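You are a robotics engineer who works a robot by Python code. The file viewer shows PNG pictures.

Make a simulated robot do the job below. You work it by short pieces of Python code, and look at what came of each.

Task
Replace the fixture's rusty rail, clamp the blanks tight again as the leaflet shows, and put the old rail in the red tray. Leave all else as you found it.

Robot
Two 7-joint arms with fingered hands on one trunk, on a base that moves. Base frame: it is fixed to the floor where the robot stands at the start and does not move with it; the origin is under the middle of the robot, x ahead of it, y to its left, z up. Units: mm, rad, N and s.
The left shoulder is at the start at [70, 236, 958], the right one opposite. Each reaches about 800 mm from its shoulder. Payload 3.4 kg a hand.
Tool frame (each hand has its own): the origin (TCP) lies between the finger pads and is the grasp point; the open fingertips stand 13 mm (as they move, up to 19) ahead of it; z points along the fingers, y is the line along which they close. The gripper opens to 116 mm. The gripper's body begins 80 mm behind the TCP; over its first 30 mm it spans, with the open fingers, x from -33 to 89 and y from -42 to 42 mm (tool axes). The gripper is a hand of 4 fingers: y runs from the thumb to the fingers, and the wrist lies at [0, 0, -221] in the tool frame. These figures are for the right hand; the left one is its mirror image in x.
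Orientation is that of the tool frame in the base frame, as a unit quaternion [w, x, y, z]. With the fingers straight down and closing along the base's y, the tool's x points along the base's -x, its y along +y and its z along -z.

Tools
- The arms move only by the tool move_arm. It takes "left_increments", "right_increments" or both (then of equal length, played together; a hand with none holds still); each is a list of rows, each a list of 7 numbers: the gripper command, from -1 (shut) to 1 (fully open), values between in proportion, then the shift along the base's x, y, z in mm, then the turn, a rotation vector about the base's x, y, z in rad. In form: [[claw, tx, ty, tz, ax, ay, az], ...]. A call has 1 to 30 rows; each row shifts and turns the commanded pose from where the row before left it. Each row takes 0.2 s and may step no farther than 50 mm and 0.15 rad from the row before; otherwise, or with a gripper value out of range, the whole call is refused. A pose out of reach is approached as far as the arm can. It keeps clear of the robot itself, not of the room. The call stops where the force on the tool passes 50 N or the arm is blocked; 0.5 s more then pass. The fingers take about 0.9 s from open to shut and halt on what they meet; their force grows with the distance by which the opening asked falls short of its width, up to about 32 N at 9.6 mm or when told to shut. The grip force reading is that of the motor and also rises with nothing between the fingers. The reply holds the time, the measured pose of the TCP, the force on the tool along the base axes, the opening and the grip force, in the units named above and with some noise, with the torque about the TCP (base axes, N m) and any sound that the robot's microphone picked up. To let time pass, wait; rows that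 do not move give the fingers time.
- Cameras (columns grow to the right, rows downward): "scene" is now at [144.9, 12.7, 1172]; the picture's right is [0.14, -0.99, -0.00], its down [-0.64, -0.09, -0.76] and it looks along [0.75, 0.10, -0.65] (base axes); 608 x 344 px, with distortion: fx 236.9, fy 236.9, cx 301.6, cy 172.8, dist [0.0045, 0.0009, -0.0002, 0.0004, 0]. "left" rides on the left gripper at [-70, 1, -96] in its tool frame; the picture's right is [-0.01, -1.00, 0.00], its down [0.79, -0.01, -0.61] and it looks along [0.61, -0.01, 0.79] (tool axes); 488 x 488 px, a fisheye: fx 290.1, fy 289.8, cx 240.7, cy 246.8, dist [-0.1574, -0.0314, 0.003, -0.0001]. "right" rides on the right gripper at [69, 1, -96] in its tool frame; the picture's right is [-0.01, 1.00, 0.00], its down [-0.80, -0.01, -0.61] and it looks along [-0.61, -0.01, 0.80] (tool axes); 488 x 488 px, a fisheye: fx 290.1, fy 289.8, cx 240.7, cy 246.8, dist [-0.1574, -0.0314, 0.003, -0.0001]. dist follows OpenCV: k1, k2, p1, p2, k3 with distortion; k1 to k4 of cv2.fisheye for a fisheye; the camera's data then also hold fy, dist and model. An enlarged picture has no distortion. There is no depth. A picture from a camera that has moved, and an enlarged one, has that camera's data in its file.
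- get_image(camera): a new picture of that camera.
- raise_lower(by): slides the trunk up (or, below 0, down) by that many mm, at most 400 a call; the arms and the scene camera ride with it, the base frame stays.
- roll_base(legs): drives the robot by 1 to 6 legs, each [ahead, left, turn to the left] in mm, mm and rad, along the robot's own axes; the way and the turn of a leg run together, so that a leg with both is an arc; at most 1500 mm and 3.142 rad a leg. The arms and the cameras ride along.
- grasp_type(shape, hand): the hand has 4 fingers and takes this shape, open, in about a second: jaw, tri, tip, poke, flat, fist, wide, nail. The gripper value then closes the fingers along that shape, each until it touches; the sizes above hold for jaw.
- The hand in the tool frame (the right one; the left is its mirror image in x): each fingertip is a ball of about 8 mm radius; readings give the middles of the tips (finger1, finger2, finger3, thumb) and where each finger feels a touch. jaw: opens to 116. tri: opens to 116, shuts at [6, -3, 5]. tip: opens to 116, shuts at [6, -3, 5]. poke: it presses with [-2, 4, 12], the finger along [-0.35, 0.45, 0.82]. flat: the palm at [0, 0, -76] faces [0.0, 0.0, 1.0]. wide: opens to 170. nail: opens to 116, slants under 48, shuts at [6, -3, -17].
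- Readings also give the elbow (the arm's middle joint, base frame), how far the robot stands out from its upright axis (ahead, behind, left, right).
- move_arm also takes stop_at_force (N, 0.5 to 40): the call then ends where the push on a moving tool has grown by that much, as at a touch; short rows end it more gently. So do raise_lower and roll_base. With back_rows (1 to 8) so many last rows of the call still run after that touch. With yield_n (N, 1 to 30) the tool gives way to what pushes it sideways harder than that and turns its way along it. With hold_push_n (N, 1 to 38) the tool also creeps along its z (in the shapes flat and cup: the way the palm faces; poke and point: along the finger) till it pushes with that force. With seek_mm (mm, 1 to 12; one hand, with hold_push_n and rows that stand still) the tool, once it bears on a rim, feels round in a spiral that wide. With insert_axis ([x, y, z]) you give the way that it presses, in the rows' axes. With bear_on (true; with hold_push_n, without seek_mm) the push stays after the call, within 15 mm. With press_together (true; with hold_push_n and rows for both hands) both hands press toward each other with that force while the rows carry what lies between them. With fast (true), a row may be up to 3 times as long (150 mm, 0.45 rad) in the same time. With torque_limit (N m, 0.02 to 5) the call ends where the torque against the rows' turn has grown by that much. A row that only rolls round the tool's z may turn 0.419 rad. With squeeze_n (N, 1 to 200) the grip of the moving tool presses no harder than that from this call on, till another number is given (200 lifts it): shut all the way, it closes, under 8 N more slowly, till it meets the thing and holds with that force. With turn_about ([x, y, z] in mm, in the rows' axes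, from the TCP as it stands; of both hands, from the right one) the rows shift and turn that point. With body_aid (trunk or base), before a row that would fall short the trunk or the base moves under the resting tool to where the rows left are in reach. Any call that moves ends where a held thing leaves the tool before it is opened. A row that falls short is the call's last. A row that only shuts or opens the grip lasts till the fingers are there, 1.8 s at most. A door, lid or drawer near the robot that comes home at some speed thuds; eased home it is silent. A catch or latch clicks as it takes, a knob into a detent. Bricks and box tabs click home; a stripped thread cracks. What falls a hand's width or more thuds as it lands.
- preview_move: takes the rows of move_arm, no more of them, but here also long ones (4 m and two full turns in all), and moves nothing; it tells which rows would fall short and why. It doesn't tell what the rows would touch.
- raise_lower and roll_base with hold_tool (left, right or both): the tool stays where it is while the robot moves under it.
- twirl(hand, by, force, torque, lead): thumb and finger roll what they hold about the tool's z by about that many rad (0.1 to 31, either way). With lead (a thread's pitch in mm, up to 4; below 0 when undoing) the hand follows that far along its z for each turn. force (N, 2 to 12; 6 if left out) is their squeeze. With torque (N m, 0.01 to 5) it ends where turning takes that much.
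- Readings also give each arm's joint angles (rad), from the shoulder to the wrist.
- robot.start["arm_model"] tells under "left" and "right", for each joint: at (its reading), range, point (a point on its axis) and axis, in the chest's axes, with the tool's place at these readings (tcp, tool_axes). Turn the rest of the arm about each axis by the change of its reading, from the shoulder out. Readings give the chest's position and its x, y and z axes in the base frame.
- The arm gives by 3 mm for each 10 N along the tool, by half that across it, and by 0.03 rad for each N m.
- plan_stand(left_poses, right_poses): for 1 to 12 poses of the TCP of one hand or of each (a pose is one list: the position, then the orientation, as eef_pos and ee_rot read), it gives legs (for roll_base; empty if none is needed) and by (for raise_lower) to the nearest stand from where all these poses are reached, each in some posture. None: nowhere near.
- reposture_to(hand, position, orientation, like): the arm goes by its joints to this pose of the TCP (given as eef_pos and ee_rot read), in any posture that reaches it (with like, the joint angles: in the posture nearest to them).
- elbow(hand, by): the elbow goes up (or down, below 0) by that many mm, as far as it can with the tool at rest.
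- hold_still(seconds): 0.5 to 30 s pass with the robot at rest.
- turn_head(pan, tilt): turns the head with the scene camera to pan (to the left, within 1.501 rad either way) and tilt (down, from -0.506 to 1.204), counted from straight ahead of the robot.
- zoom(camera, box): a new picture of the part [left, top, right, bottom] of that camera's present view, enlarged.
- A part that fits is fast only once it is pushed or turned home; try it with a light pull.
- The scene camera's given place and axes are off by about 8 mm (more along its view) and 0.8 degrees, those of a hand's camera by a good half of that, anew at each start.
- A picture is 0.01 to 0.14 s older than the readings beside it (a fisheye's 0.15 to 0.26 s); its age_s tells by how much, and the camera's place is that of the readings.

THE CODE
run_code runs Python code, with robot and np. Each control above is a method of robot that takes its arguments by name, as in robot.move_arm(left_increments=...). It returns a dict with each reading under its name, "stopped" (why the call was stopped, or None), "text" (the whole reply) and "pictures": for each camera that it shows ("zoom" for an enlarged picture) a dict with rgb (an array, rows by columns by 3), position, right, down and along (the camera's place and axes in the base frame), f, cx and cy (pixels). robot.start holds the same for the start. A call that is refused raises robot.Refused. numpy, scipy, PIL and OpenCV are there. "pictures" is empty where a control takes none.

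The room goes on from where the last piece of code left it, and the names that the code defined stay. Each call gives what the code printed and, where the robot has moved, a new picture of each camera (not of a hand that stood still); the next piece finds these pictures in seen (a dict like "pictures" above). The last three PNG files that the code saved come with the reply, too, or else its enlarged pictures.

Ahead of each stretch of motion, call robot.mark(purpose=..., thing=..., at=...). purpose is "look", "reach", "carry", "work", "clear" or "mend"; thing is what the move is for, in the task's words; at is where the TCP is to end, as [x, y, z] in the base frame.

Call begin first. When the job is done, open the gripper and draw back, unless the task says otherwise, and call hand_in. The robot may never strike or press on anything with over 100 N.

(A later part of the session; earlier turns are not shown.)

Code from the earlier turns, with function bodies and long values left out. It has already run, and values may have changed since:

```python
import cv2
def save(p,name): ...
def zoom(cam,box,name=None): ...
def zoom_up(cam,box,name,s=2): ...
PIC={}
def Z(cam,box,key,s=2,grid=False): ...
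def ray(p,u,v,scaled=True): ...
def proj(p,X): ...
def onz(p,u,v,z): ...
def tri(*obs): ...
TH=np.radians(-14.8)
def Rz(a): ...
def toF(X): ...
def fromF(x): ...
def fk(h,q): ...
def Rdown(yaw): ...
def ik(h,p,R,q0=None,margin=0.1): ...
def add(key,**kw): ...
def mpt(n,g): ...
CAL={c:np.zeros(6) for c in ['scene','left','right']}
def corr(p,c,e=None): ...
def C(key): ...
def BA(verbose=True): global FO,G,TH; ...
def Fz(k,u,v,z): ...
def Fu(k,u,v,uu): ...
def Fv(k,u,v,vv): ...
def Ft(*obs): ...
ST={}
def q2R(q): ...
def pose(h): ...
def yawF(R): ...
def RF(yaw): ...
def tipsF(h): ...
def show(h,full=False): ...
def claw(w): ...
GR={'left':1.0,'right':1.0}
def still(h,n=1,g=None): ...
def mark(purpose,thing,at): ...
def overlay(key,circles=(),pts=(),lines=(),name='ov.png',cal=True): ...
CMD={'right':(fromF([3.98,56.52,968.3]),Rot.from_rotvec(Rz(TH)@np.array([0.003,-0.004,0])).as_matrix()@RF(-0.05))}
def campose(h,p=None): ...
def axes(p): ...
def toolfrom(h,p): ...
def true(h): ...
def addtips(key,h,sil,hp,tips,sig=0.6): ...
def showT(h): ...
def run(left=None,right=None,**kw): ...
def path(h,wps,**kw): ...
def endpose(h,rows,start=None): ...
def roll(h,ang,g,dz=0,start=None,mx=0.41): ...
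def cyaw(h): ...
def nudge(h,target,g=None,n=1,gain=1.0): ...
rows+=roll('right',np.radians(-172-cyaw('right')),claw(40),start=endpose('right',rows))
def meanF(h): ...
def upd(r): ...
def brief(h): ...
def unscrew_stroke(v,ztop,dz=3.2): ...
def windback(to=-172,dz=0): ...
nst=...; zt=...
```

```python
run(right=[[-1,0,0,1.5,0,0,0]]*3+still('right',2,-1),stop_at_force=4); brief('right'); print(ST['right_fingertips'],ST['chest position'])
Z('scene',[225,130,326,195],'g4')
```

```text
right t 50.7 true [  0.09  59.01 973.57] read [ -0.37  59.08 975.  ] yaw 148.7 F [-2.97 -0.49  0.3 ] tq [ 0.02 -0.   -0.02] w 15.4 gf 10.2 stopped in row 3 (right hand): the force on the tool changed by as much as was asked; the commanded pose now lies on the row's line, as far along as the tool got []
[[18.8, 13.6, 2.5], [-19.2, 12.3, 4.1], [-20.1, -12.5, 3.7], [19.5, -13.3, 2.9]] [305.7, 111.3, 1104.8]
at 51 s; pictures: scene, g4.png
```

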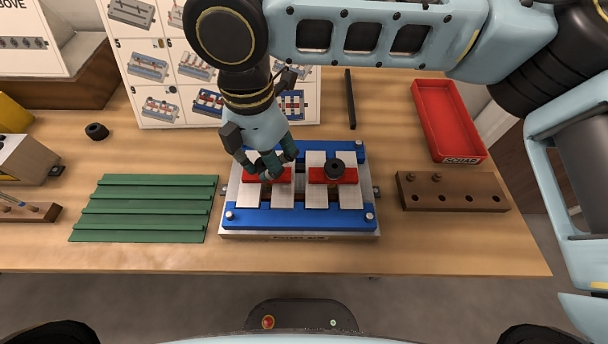

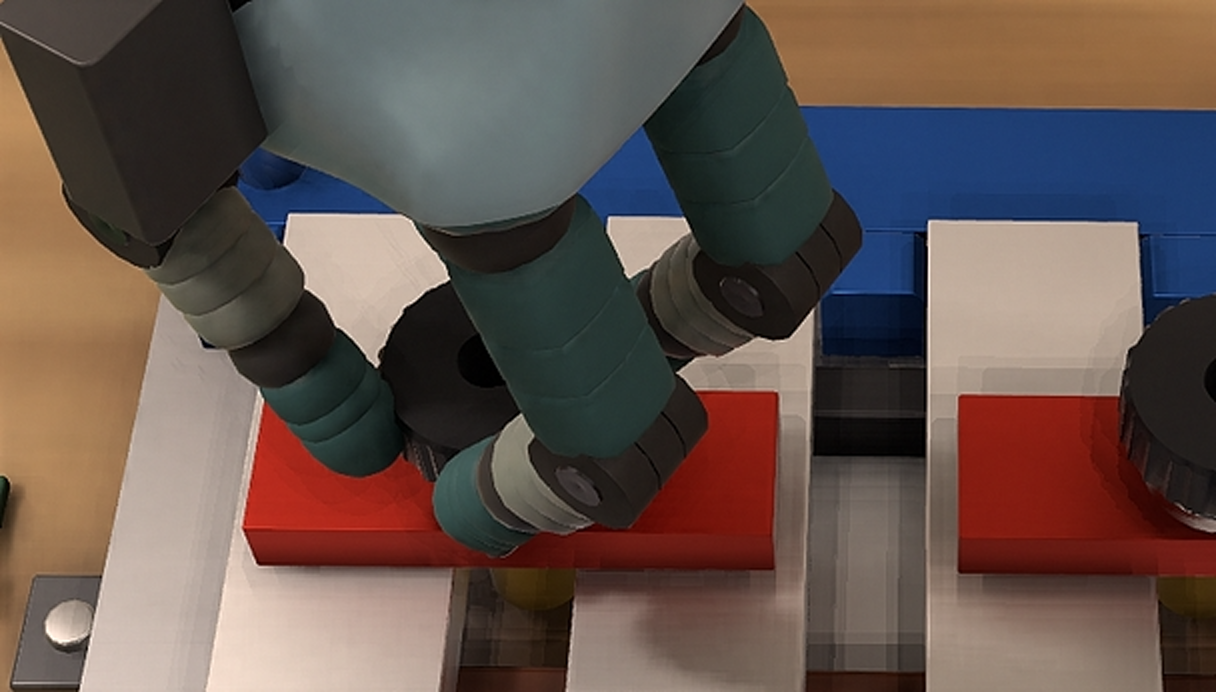

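```python
windback(); brief('right')
def knobtop(v):
    p=zoom('scene',[225,130,326,195] if v>0 else [285,130,386,195]); p=dict(p); p['cam']='scene'; p['s']=1; PIC['tmp']=p; c=C('tmp')
    g=p['rgb'].astype(float).mean(2); best=None
    for z in np.arange(968,990,0.2):
        t=np.linspace(0,6.283,36,endpoint=False)
        def ring(r):
            U=np.array([proj(c,fromF([r*np.cos(a),v+r*np.sin(a),z])) for a in t]).astype(np.float32)
            return cv2.remap(g.astype(np.float32),U[None,:,0],U[None,:,1],cv2.INTER_LINEAR)[0]
        s=np.minimum(ring(5.9),60).mean()-np.minimum(ring(4.8),60).mean()
        if best is None or s>best[0]: best=(s,z)
    return round(best[1],1),round(best[0],1)
zt=knobtop(58)[0]; print('knob top',knobtop(58))
def unscrew_stroke(v,ztop):
    run(right=nudge('right',[0,v,ztop-2],gain=0.7)+still('right',1,-1),squeeze_n=10); z0=true('right')[0][2]
    run(right=roll('right',5.6,-1)+still('right',2,-1),hold_push_n=2,insert_axis=[0,0,1]); brief('right')
    return true('right')[0][2]-z0
try:
    print('rise',unscrew_stroke(58,zt)); nst+=1; print(ST['text'][-600:])
except robot.Refused as e: print('refused',e)
```

```text
right t 55.3 true [  1.06  58.42 975.31] read [  0.04  57.95 975.7 ] yaw -172.5 F [0.14 0.25 0.5 ] tq [0.   0.   0.01] w 40.2 gf 0.0 None []
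knob top (976.2, 35.3)
right t 60.9 true [  1.23  58.63 975.58] read [  0.7   58.95 974.7 ] yaw 148.8 F [ 0.9  0.  -1.3] tq [ 0.   -0.05 -0.05] w 12.0 gf 10.3 None []
rise 1.9998752740560803
 [-19.1, -13.8, 3.6], [19.9, -10.8, 4.5]]
right_touch: [[14.0, 9.5, 4.0], [-14.2, 11.0, 3.7], [-14.4, -10.8, 4.2], [15.0, -9.1, 4.2]]
right_joint angles: [1.684, 0.119, -1.389, 1.735, 1.717, -1.747, -2.524]
right_elbow: [574.0, -206.5, 1142.4]
right joints allow a turn about the tool's z of: [6.109, -0.349]
trunk travel left (down, up): [-612.0, 328.0]
robot x, y, heading: [301.2, 115.4, -0.256]
stands out: [576.0, 263.0, 383.0, 301.0]
chest position: [307.1, 111.4, 1105.9]
chest axes: [[0.9676, -0.2526, -0.0036], [0.2526, 0.9676, -0.0009], [0.0037, -0.0001, 1.0]]
head pan, tilt: [-0.002, 1.0]
at 61 s; pictures: scene, right, 105_zoom.png, 106_zoom.png
```

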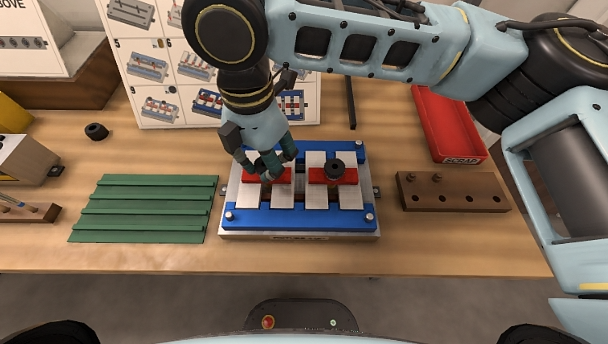

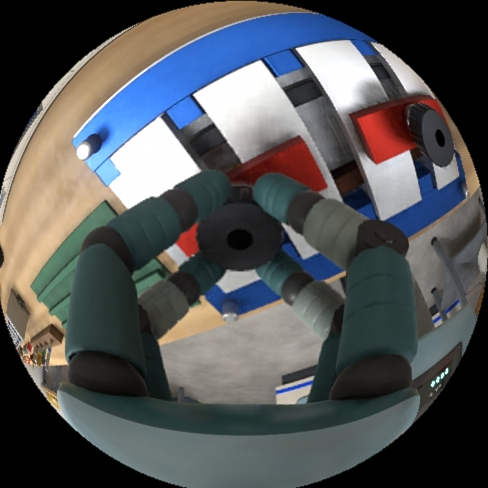

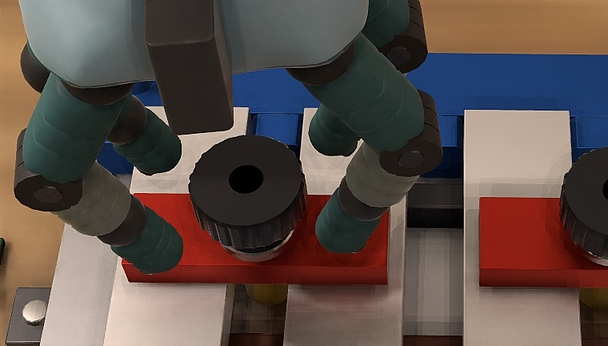

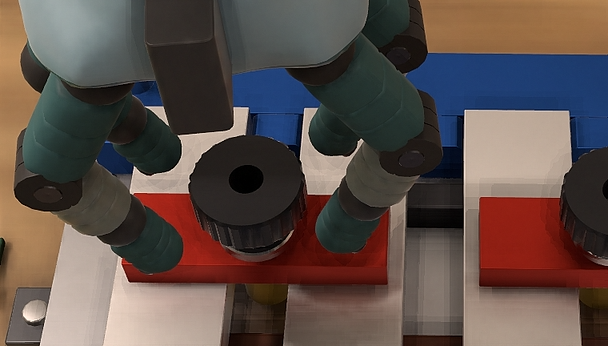

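```python
for i in range(5):
    windback(); zt,sc=knobtop(58); print('knob top',zt,sc)
    rise=unscrew_stroke(58,zt); nst+=1; print('stroke',nst,'rise',rise,ST['right_elbow'])
    if rise>4 or meanF('right')[2]>-0.9: break
Z('scene',[225,120,326,195],'g4')
```

```text
knob top 977.2 34.7
right t 70.3 true [ -0.16  58.92 977.57] read [  0.37  58.24 977.3 ] yaw 148.9 F [ 0.19 -0.28 -1.08] tq [ 0.01  0.   -0.02] w 14.7 gf 10.2 None []
stroke 5 rise 3.3287242695969326 [578.7, -199.9, 1123.8]
knob top 978.6 34.9
right t 80.2 true [  0.26  59.31 981.98] read [  0.62  59.24 981.7 ] yaw 148.5 F [ 0.11 -0.07 -0.93] tq [-0.01  0.03  0.01] w 15.1 gf 7.1 None []
stroke 6 rise 4.352766952837442 [579.5, -202.4, 1117.5]
at 80 s; pictures: scene, right, g4.png
```

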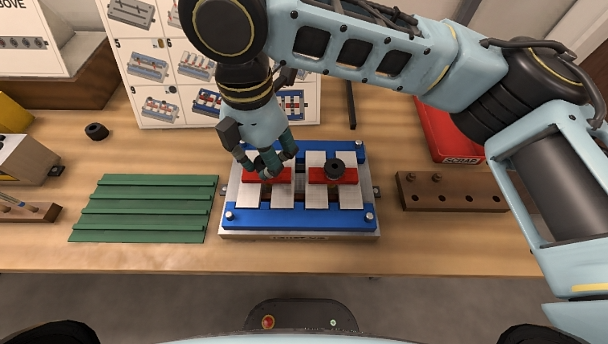

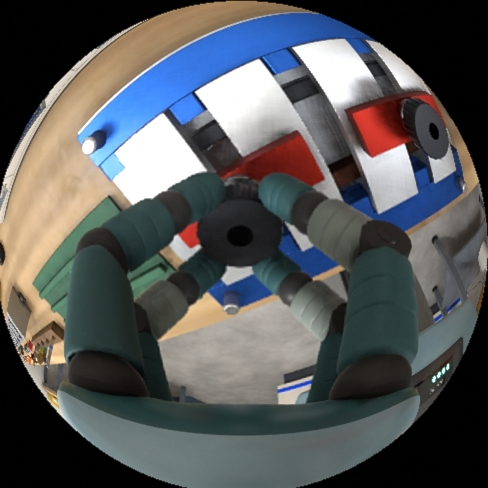

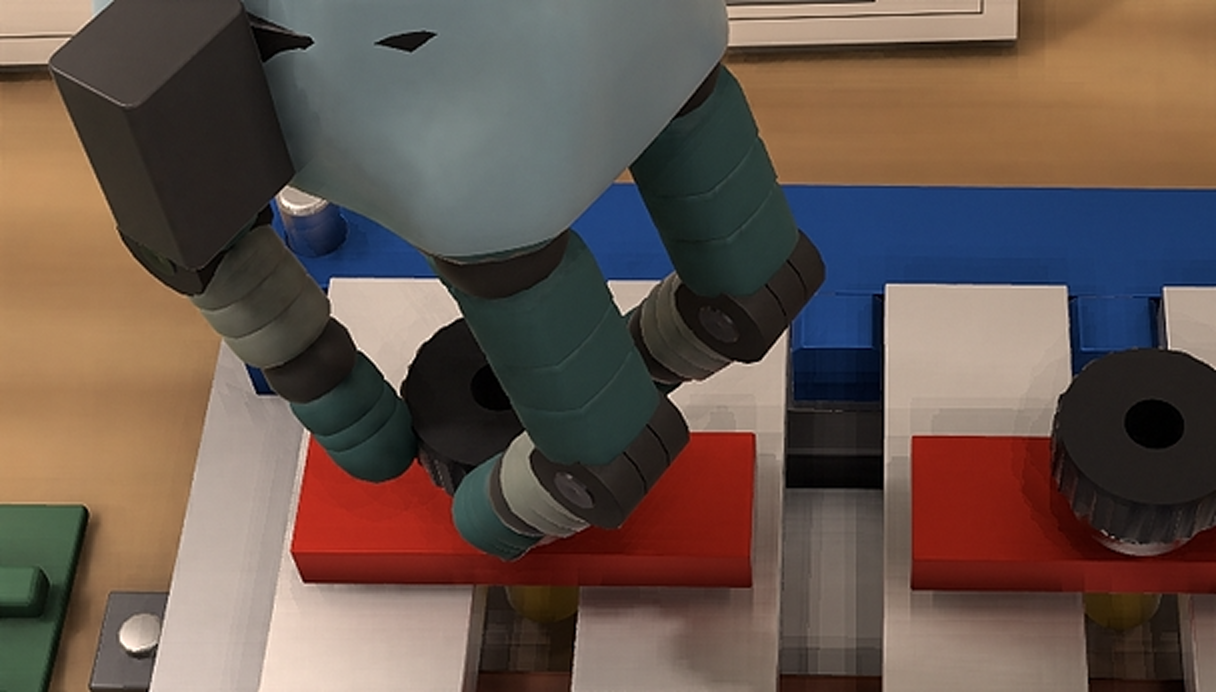

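```python
run(right=[[-1,0,0,2.5,0,0,0]]*5+still('right',2,-1),stop_at_force=3); brief('right'); print(ST['right_fingertips'],ST.get('right_touch'))
Z('scene',[225,120,326,195],'g4'); Z('right',[170,160,310,300],'g5')
```

```text
right t 81.9 true [ -0.85  58.19 994.77] read [ -2.34  59.07 994.6 ] yaw 148.3 F [-0.05 -0.05 -0.76] tq [ 0.01  0.   -0.03] w 16.2 gf 10.3 None []
[[19.4, 13.6, 3.8], [-19.1, 13.3, 4.2], [-18.7, -14.1, 3.9], [19.5, -12.8, 3.7]] [[15.5, 11.0, 3.8], [-14.1, 10.4, 3.7], [-13.1, -11.0, 3.0], [15.2, -10.1, 3.3]]
at 82 s; pictures: scene, right, g4.png, g5.png
```

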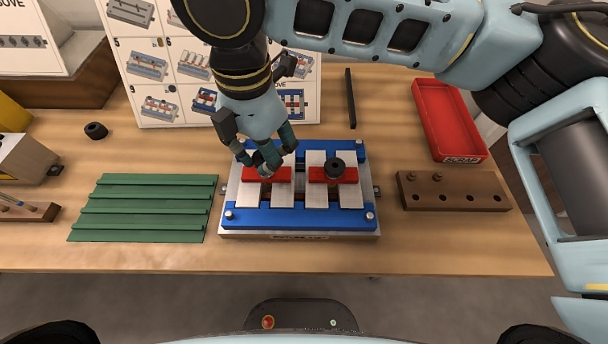

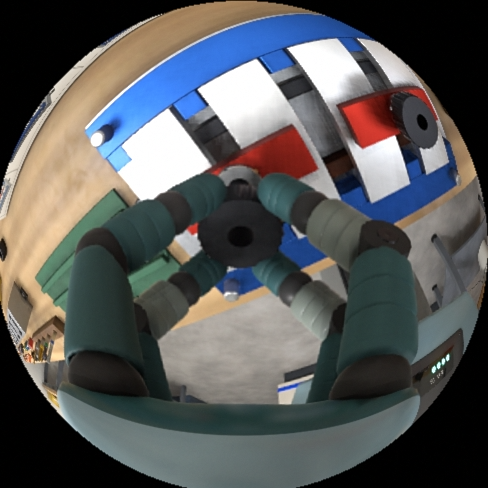

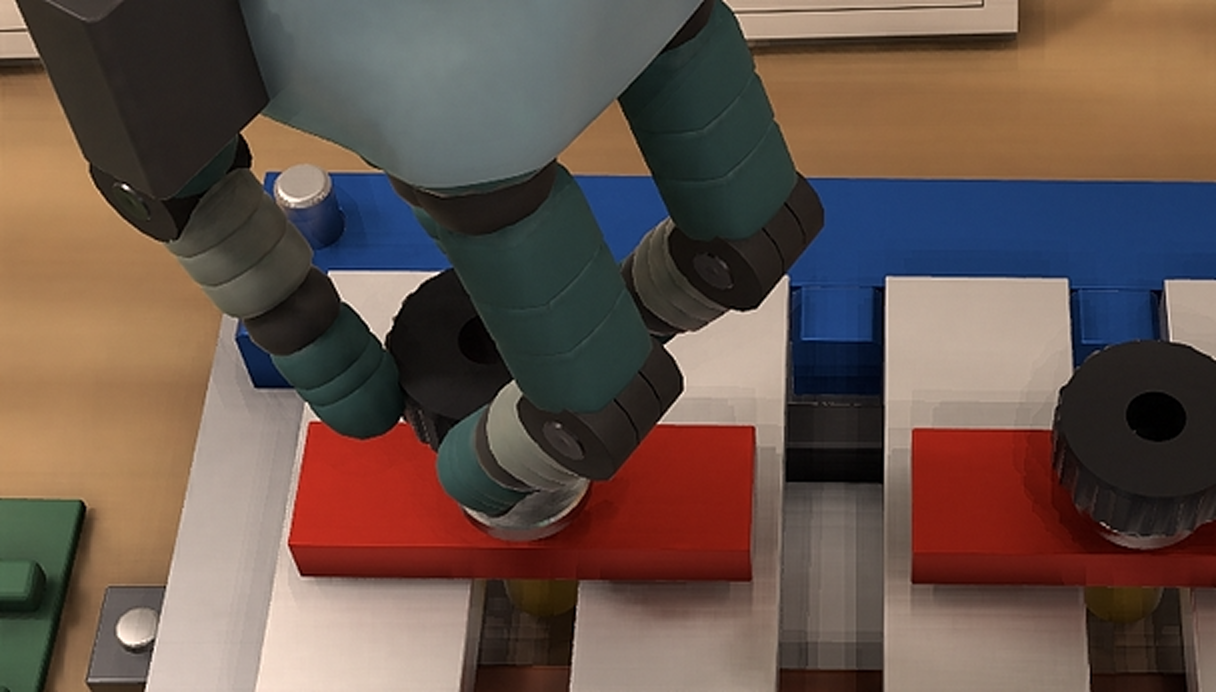

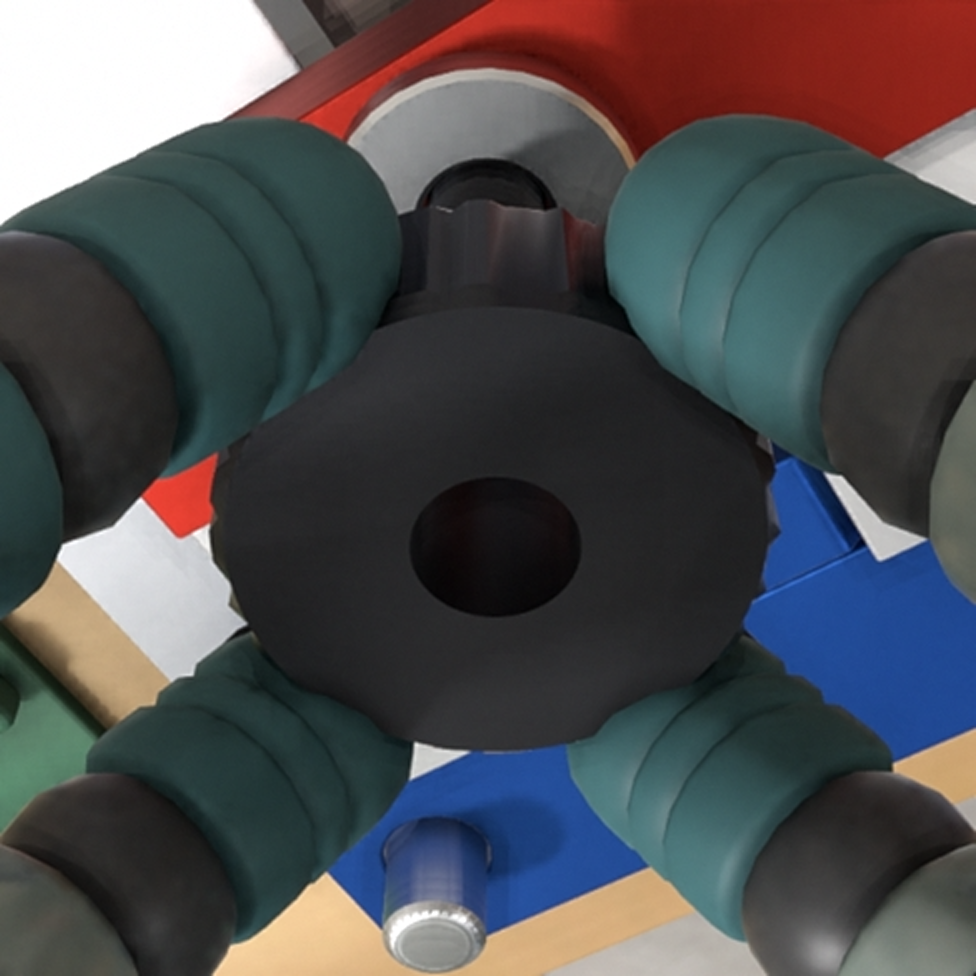

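```python
def intool(h,key,u,v,ztool):
    p,R=toolfrom(h,PIC[key]); o,d=ray(corr(PIC[key],CAL[h]),u,v); o=R.T@(o-p); d=R.T@d; return o+d*(ztool-o[2])/d[2]
for zt_ in [-3,-2,-1,0]: print(intool('right','g5',495,546,zt_),np.linalg.norm(intool('right','g5',410,546,zt_)-intool('right','g5',581,546,zt_)))
KA=[78,-208]; KB=[132,-215]
mark('carry','left clamp knob',[*KA,900])
rows=path('right',[[0,58,1018],[KA[0]-8,KA[1]+10,1010],[*KA,910]],yaw=0,rad=45,rs=(0.05,0.95))
print(len(rows),robot.preview_move(right_increments=rows)['text'])
run(right=rows); brief('right')
def down(h,dist,f=2,step=2.5,xy=None):
    n=int(np.ceil(dist/step)); rows=[[GR[h],0,0,-dist/n,0,0,0] for _ in range(n)]
    if xy is not None:
        d=fromF([xy[0],xy[1],0])-true(h)[0]; m=min(2,n)
        for w in rows[:m]: w[1]=float(d[0]/m); w[2]=float(d[1]/m)
    return run(**{h:rows},stop_at_force=f)
down('right',18); brief('right')
```

```text
[ 2.61  0.39 -3.  ] 10.368670042337529
[ 1.9   0.39 -2.  ] 10.480508879999324
[ 1.2   0.38 -1.  ] 10.592347717661115
[ 0.49  0.38 -0.  ] 10.704186555322906
21 every row is in reach
right fingertips at the last pose, as now bent (base frame): [[650.0, -179.0, 906.0], [687.0, -190.0, 906.0], [680.0, -216.0, 906.0], [644.0, -205.0, 908.0]]
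right t 87.5 true [  77.97 -209.03  909.  ] read [  77.94 -208.67  910.4 ] yaw 0.0 F [-0.23  0.87 -1.2 ] tq [ 0.01 -0.04  0.  ] w 16.2 gf 10.1 None []
right t 89.4 true [  77.62 -208.52  899.92] read [  77.93 -207.84  899.8 ] yaw 0.1 F [ 1.31 -0.27 -0.7 ] tq [ 0.   -0.04  0.02] w 15.6 gf 10.0 stopped in row 7 (right hand): the force on the tool changed by as much as was asked; the commanded pose now lies on the row's line, as far along as the tool got []
at 89 s; pictures: scene, right
```

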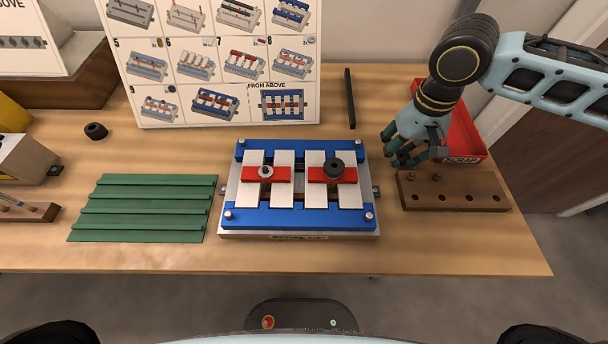

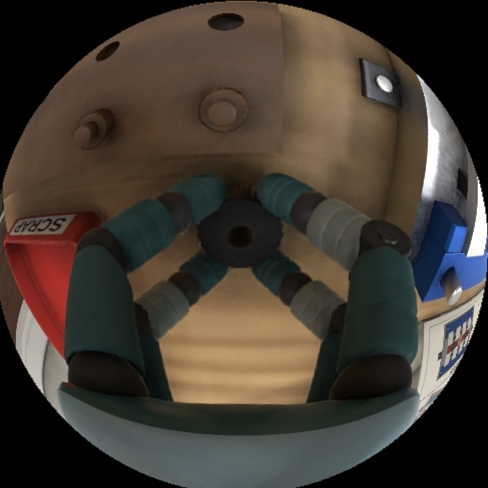

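```python
Z('scene',[240,152,300,190],'h1')
KAp=toF(true('right')[0])
mark('clear','left clamp knob',[*KA,940])
run(right=still('right',1,claw(42)))
mark('reach','right clamp knob',[0,-58,969.7])
rows=path('right',[[KA[0],KA[1],1000],[0,-58,1010],[0,-58,985]],yaw=-172,rad=40,rs=(0.22,0.95),n=29)
print(robot.preview_move(right_increments=rows)['text'])
run(right=rows); brief('right')
run(right=nudge('right',[0,-58,969.7],n=3,gain=1)); brief('right')
Z('right',[170,160,310,300],'g5')
```

```text
every row is in reach
right fingertips at the last pose, as now bent (base frame): [[644.0, -63.0, 982.0], [606.0, -60.0, 982.0], [614.0, -1.0, 982.0], [651.0, -6.0, 981.0]]
right t 96.9 true [ -1.88 -57.82 986.25] read [ -1.24 -58.08 986.7 ] yaw -172.3 F [-0.39 -0.1  -0.8 ] tq [-0.   -0.03 -0.03] w 42.7 gf 0.1 None []
right t 97.9 true [  0.48 -59.27 968.34] read [  1.44 -58.39 970.  ] yaw -172.3 F [-0.86  0.49 -0.1 ] tq [ 0.01 -0.02 -0.01] w 42.7 gf 0.0 None []
at 98 s; pictures: scene, right, h1.png, g5.png
```

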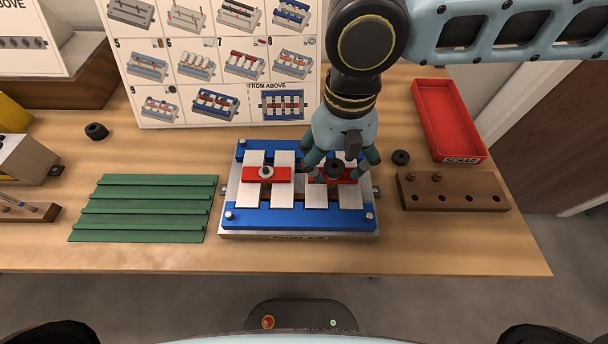

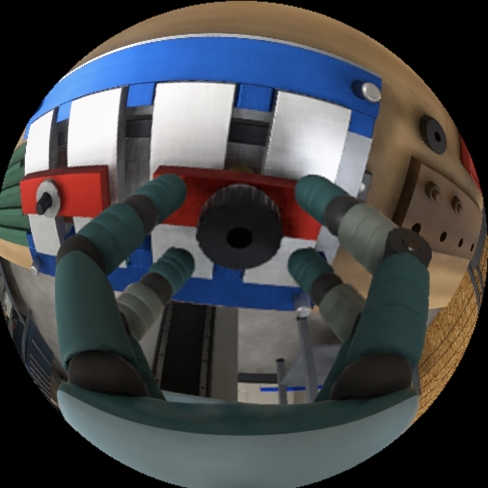

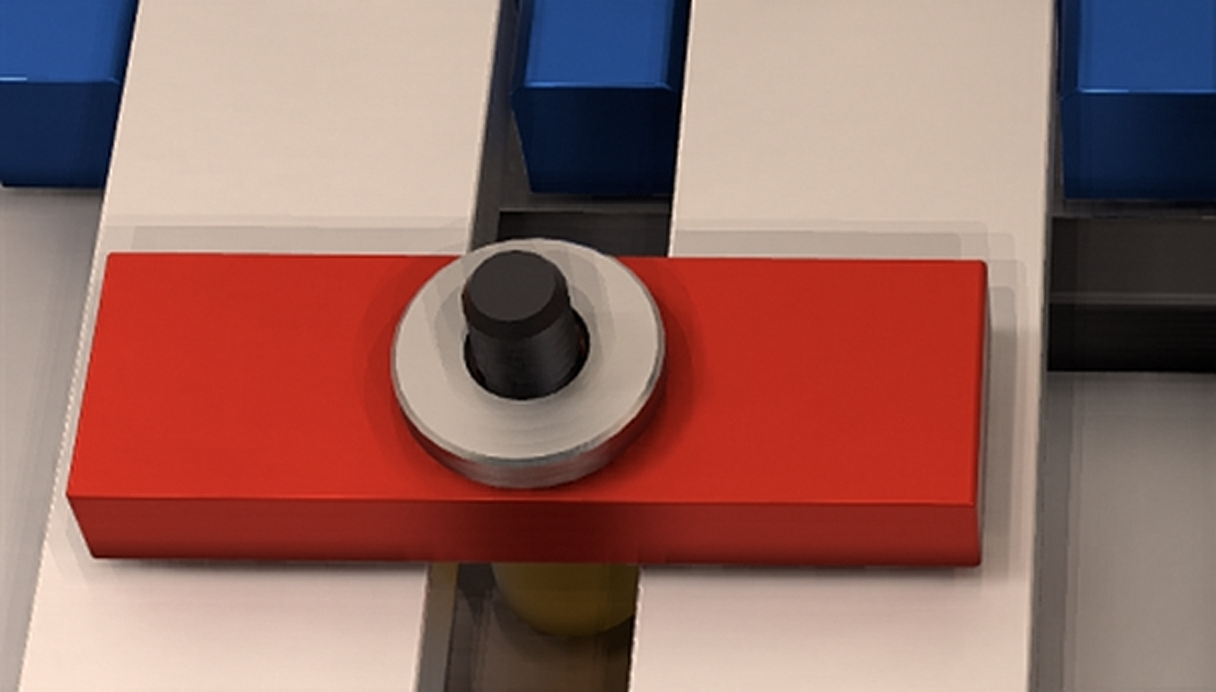

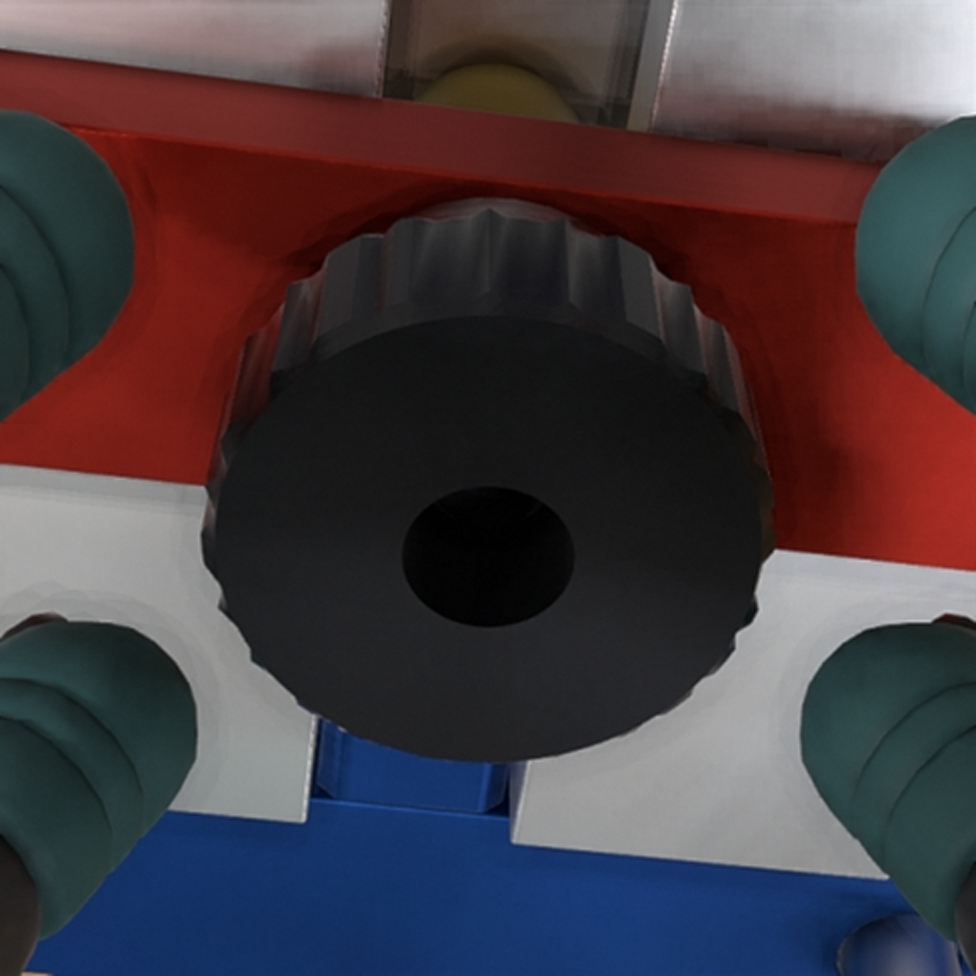

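```python
mark('work','right clamp knob',[0,-58,970])
run(right=still('right',2,-1),squeeze_n=12); brief('right')
for i in range(5):
    run(right=roll('right',0.03 if i<4 else 0.15,-1)); print(ST['time_s'],ST['right_torque'],ST['right_ft_force'],round(yawF(true('right')[1]),2),ST['right_grip_width'])
Z('right',[170,160,310,300],'g6')
```

```text
right t 99.7 true [  1.39 -56.84 969.51] read [  1.44 -57.25 967.5 ] yaw -172.1 F [-0.39  0.59  0.11] tq [0.02 0.01 0.05] w 14.7 gf 11.8 None []
100.2 [0.02, 0.02, -0.01] [0.0, 1.8, 0.0] 189.37 13.7
100.7 [0.02, 0.0, -0.05] [1.8, 2.1, -0.2] 190.72 13.7
101.3 [0.03, -0.02, -0.04] [1.4, 1.5, 0.8] 192.76 13.2
102.5 [0.01, 0.02, -0.12] [-0.8, 2.2, -2.2] 194.45 13.0
103.2 [0.01, 0.04, -0.09] [-0.5, 1.9, -1.0] -156.81 12.9
at 103 s; pictures: scene, right, g6.png
```

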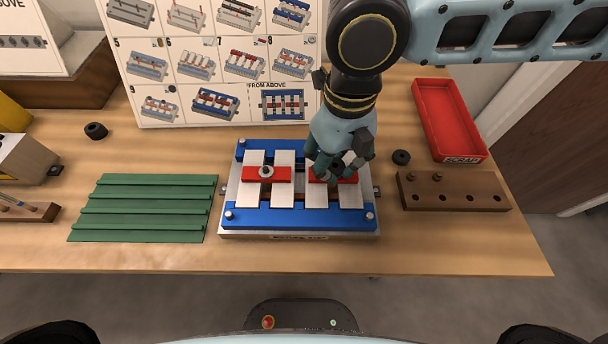

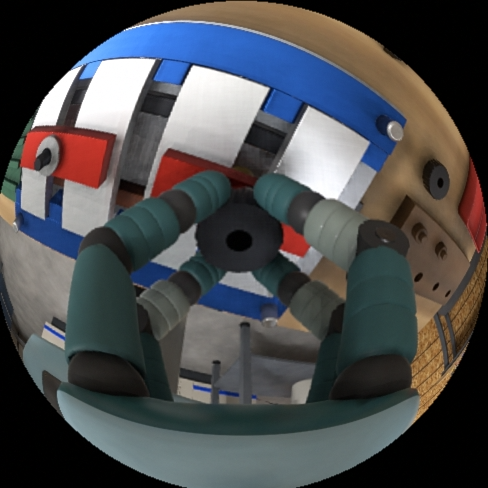

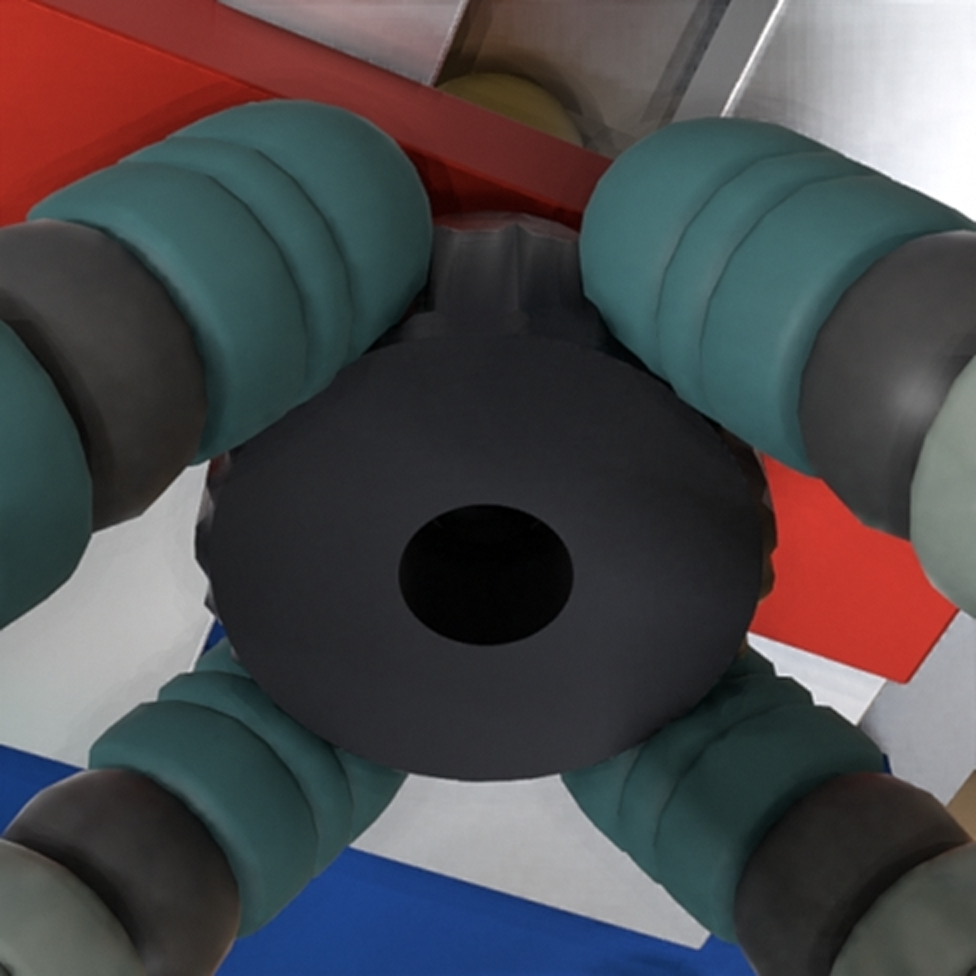

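```python
print([l for l in ST['text'].split('\n') if 'allow' in l], ST['right_joint angles'])
run(right=roll('right',5.3,-1),squeeze_n=10,hold_push_n=2,insert_axis=[0,0,1]); brief('right'); nst=1
for i in range(5):
    windback(); zt,sc=knobtop(-58); print('knob top',zt,sc)
    if sc<20: zt=971.6+1.35*nst
    rise=unscrew_stroke(-58,zt); nst+=1; print('stroke',nst,'rise',rise,ST['right_elbow'])
    if nst>=5 and (rise>4 or meanF('right')[2]>-0.9): break
```

```text
["right joints allow a turn about the tool's z of: [0.873, -5.76]"] [2.04, 0.553, -1.726, 2.077, 1.962, -1.471, 2.644]
right t 106.4 true [  1.22 -58.09 970.18] read [  1.28 -57.81 971.3 ] yaw 147.1 F [-1.96  2.27 -1.3 ] tq [ 0.04  0.01 -0.03] w 12.6 gf 10.2 None []
knob top 973.2 30.4
right t 117.2 true [  0.18 -57.18 971.91] read [  1.06 -57.77 974.5 ] yaw 149.0 F [-0.52  3.68 -2.03] tq [ 0.01 -0.02 -0.04] w 16.2 gf 9.7 None []
stroke 2 rise 1.536399074414362 [527.6, -304.4, 1105.8]
knob top 974.4 30.5
right t 128.6 true [ -0.14 -56.37 974.91] read [  1.05 -56.94 975.4 ] yaw 148.3 F [-1.44  0.63 -0.77] tq [ 0.02  0.01 -0.04] w 12.7 gf 7.0 None []
stroke 3 rise 2.344661245668476 [530.2, -303.8, 1112.5]
knob top 976.0 30.5
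right t 138.1 true [ -2.1  -57.82 977.63] read [ -2.28 -56.91 978.  ] yaw 149.0 F [-6.29  4.2  -0.84] tq [ 0.01  0.   -0.03] w 13.2 gf 10.1 None []
stroke 4 rise 2.0214185327433825 [527.5, -306.0, 1109.2]
knob top 977.2 30.6
right t 149.4 true [ -0.26 -57.93 979.32] read [  0.49 -58.34 978.3 ] yaw 148.8 F [ 0.56  1.79 -1.07] tq [-0.01  0.01  0.  ] w 12.5 gf 9.8 None []
stroke 5 rise 3.6453274136365508 [528.0, -305.1, 1110.6]
knob top 978.0 30.2
right t 159.6 true [  0.77 -57.49 983.65] read [ -0.54 -57.58 983.2 ] yaw 148.8 F [ 0.07 -0.13 -0.64] tq [-0.04  0.01  0.01] w 15.7 gf 9.9 None []
stroke 6 rise 5.185377993093425 [528.4, -306.3, 1112.0]
at 160 s; pictures: scene, right, 187_zoom.png, 195_zoom.png, 203_zoom.png
```

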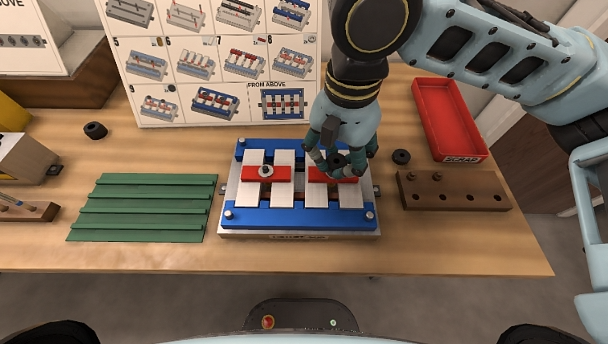

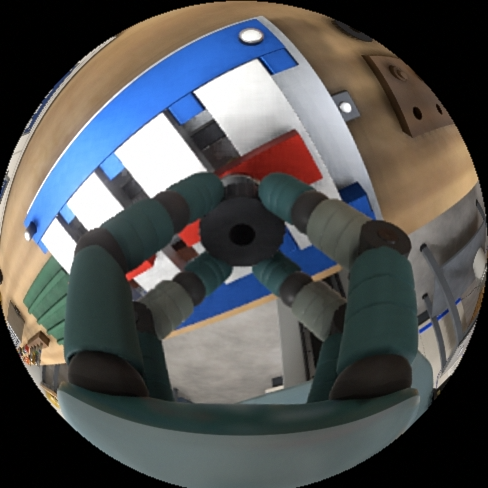

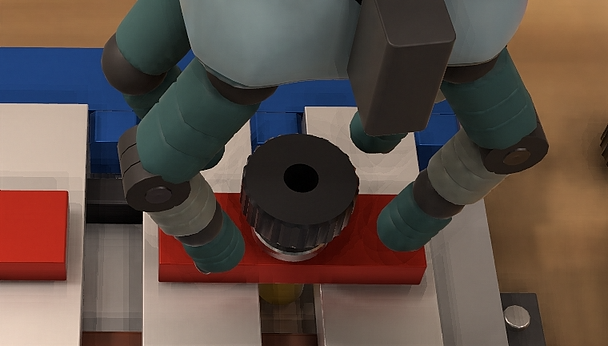

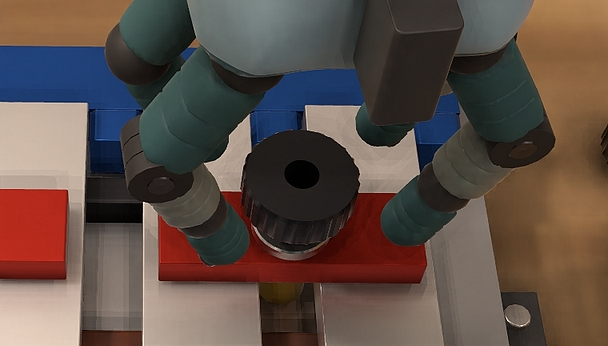

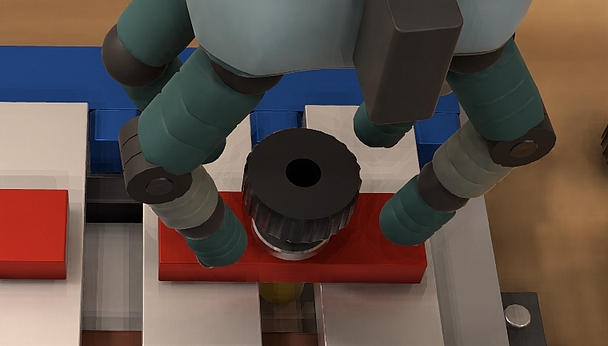

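```python
mark('carry','right clamp knob',[*KB,900])
run(right=[[-1,0,0,4,0,0,0]]*3,stop_at_force=3); brief('right')
if ST['stopped'] is None:
    CMD['left']=pose('left'); print(toF(CMD['left'][0]))
    rows=path('right',[[0,-58,1012],[KB[0]-8,KB[1]+8,1000],[*KB,910]],yaw=0,rad=45,rs=(0.05,0.95),n=22)
    rl=path('left',[[10,110,1080],[0,58,1030],[0,58,985]],yaw=90,g=claw(44),rad=50,n=22,rs=(0,0.9))
    print(robot.preview_move(right_increments=rows,left_increments=rl)['text'])
    run(right=rows,left=rl); brief('right'); brief('left')
    down('right',18); brief('right'); brief('left')
```

```text
right t 160.7 true [ -0.45 -58.   993.77] read [  1.14 -58.06 995.2 ] yaw 148.7 F [ 0.39 -1.45 -1.5 ] tq [-0.02 -0.01 -0.01] w 15.7 gf 9.8 None []
[ 125.35  246.   1252.9 ]
every row is in reach
left fingertips at the last pose, as now bent (base frame): [[600.0, 115.0, 981.0], [590.0, 79.0, 981.0], [718.0, 44.0, 981.0], [728.0, 81.0, 981.0]]
right fingertips at the last pose, as now bent (base frame): [[702.0, -199.0, 906.0], [738.0, -211.0, 907.0], [732.0, -234.0, 906.0], [695.0, -227.0, 907.0]]
right t 166.5 true [ 131.09 -216.53  911.59] read [ 132.18 -216.64  912.1 ] yaw -0.3 F [ 0.2  -0.36 -1.2 ] tq [-0.04 -0.01  0.03] w 16.6 gf 10.0 None []
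left t 166.5 true [ -0.16  56.36 986.17] read [ -1.2   56.37 985.8 ] yaw 89.9 F [0.1  0.03 0.5 ] tq [-0.01 -0.05  0.  ] w 44.2 gf 0.0 None []
right t 168.4 true [ 131.75 -214.49  900.4 ] read [ 130.66 -215.6   900.1 ] yaw -0.3 F [-0.72  0.74  0.  ] tq [ 0.   -0.01 -0.02] w 16.6 gf 10.0 stopped in row 7 (right hand): the force on the tool changed by as much as was asked; the commanded pose now lies on the row's line, as far along as the tool got []
left t 168.4 true [ -0.02  56.5  986.08] read [ -1.1  56.4 985.7] yaw 89.9 F [-0.26  0.97 -0.2 ] tq [ 0.    0.   -0.01] w 44.2 gf 0.0 stopped in row 7 (right hand): the force on the tool changed by as much as was asked; the commanded pose now lies on the row's line, as far along as the tool got []
at 168 s; pictures: scene, right, left
```

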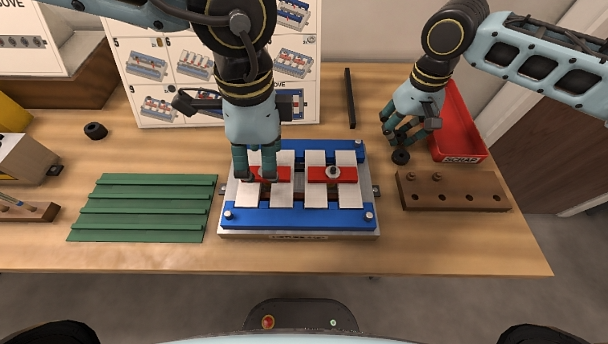

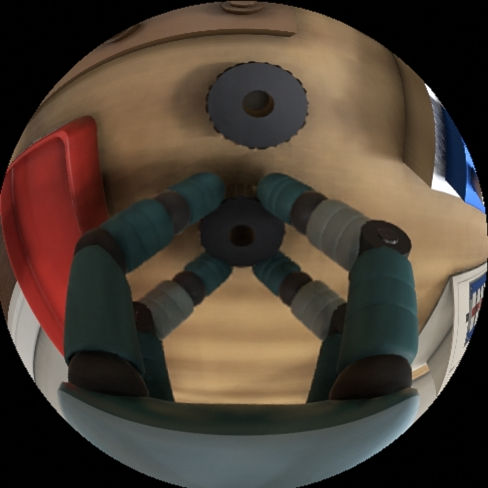

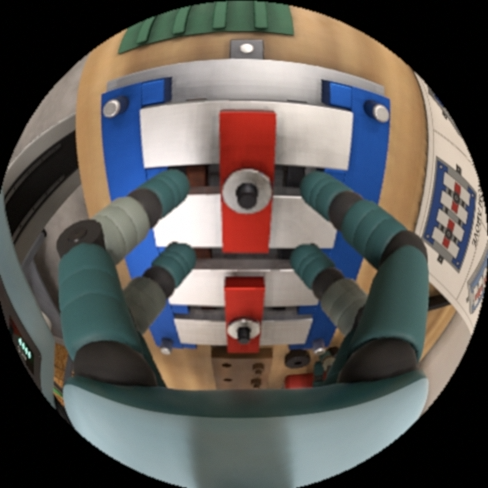

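```python
KBp=toF(true('right')[0])
Z('left',[95,30,400,240],'i1'); Z('left',[140,150,350,360],'i2'); Z('scene',[205,133,395,247],'i3')
tl=ST['left_fingertips']; print(tl)
```

```text
[[-19.6, 30.3, 5.3], [19.3, 30.3, 5.0], [19.0, -30.3, 5.3], [-18.7, -29.8, 4.3]]
at 168 s; pictures: i1.png, i2.png, i3.png
```

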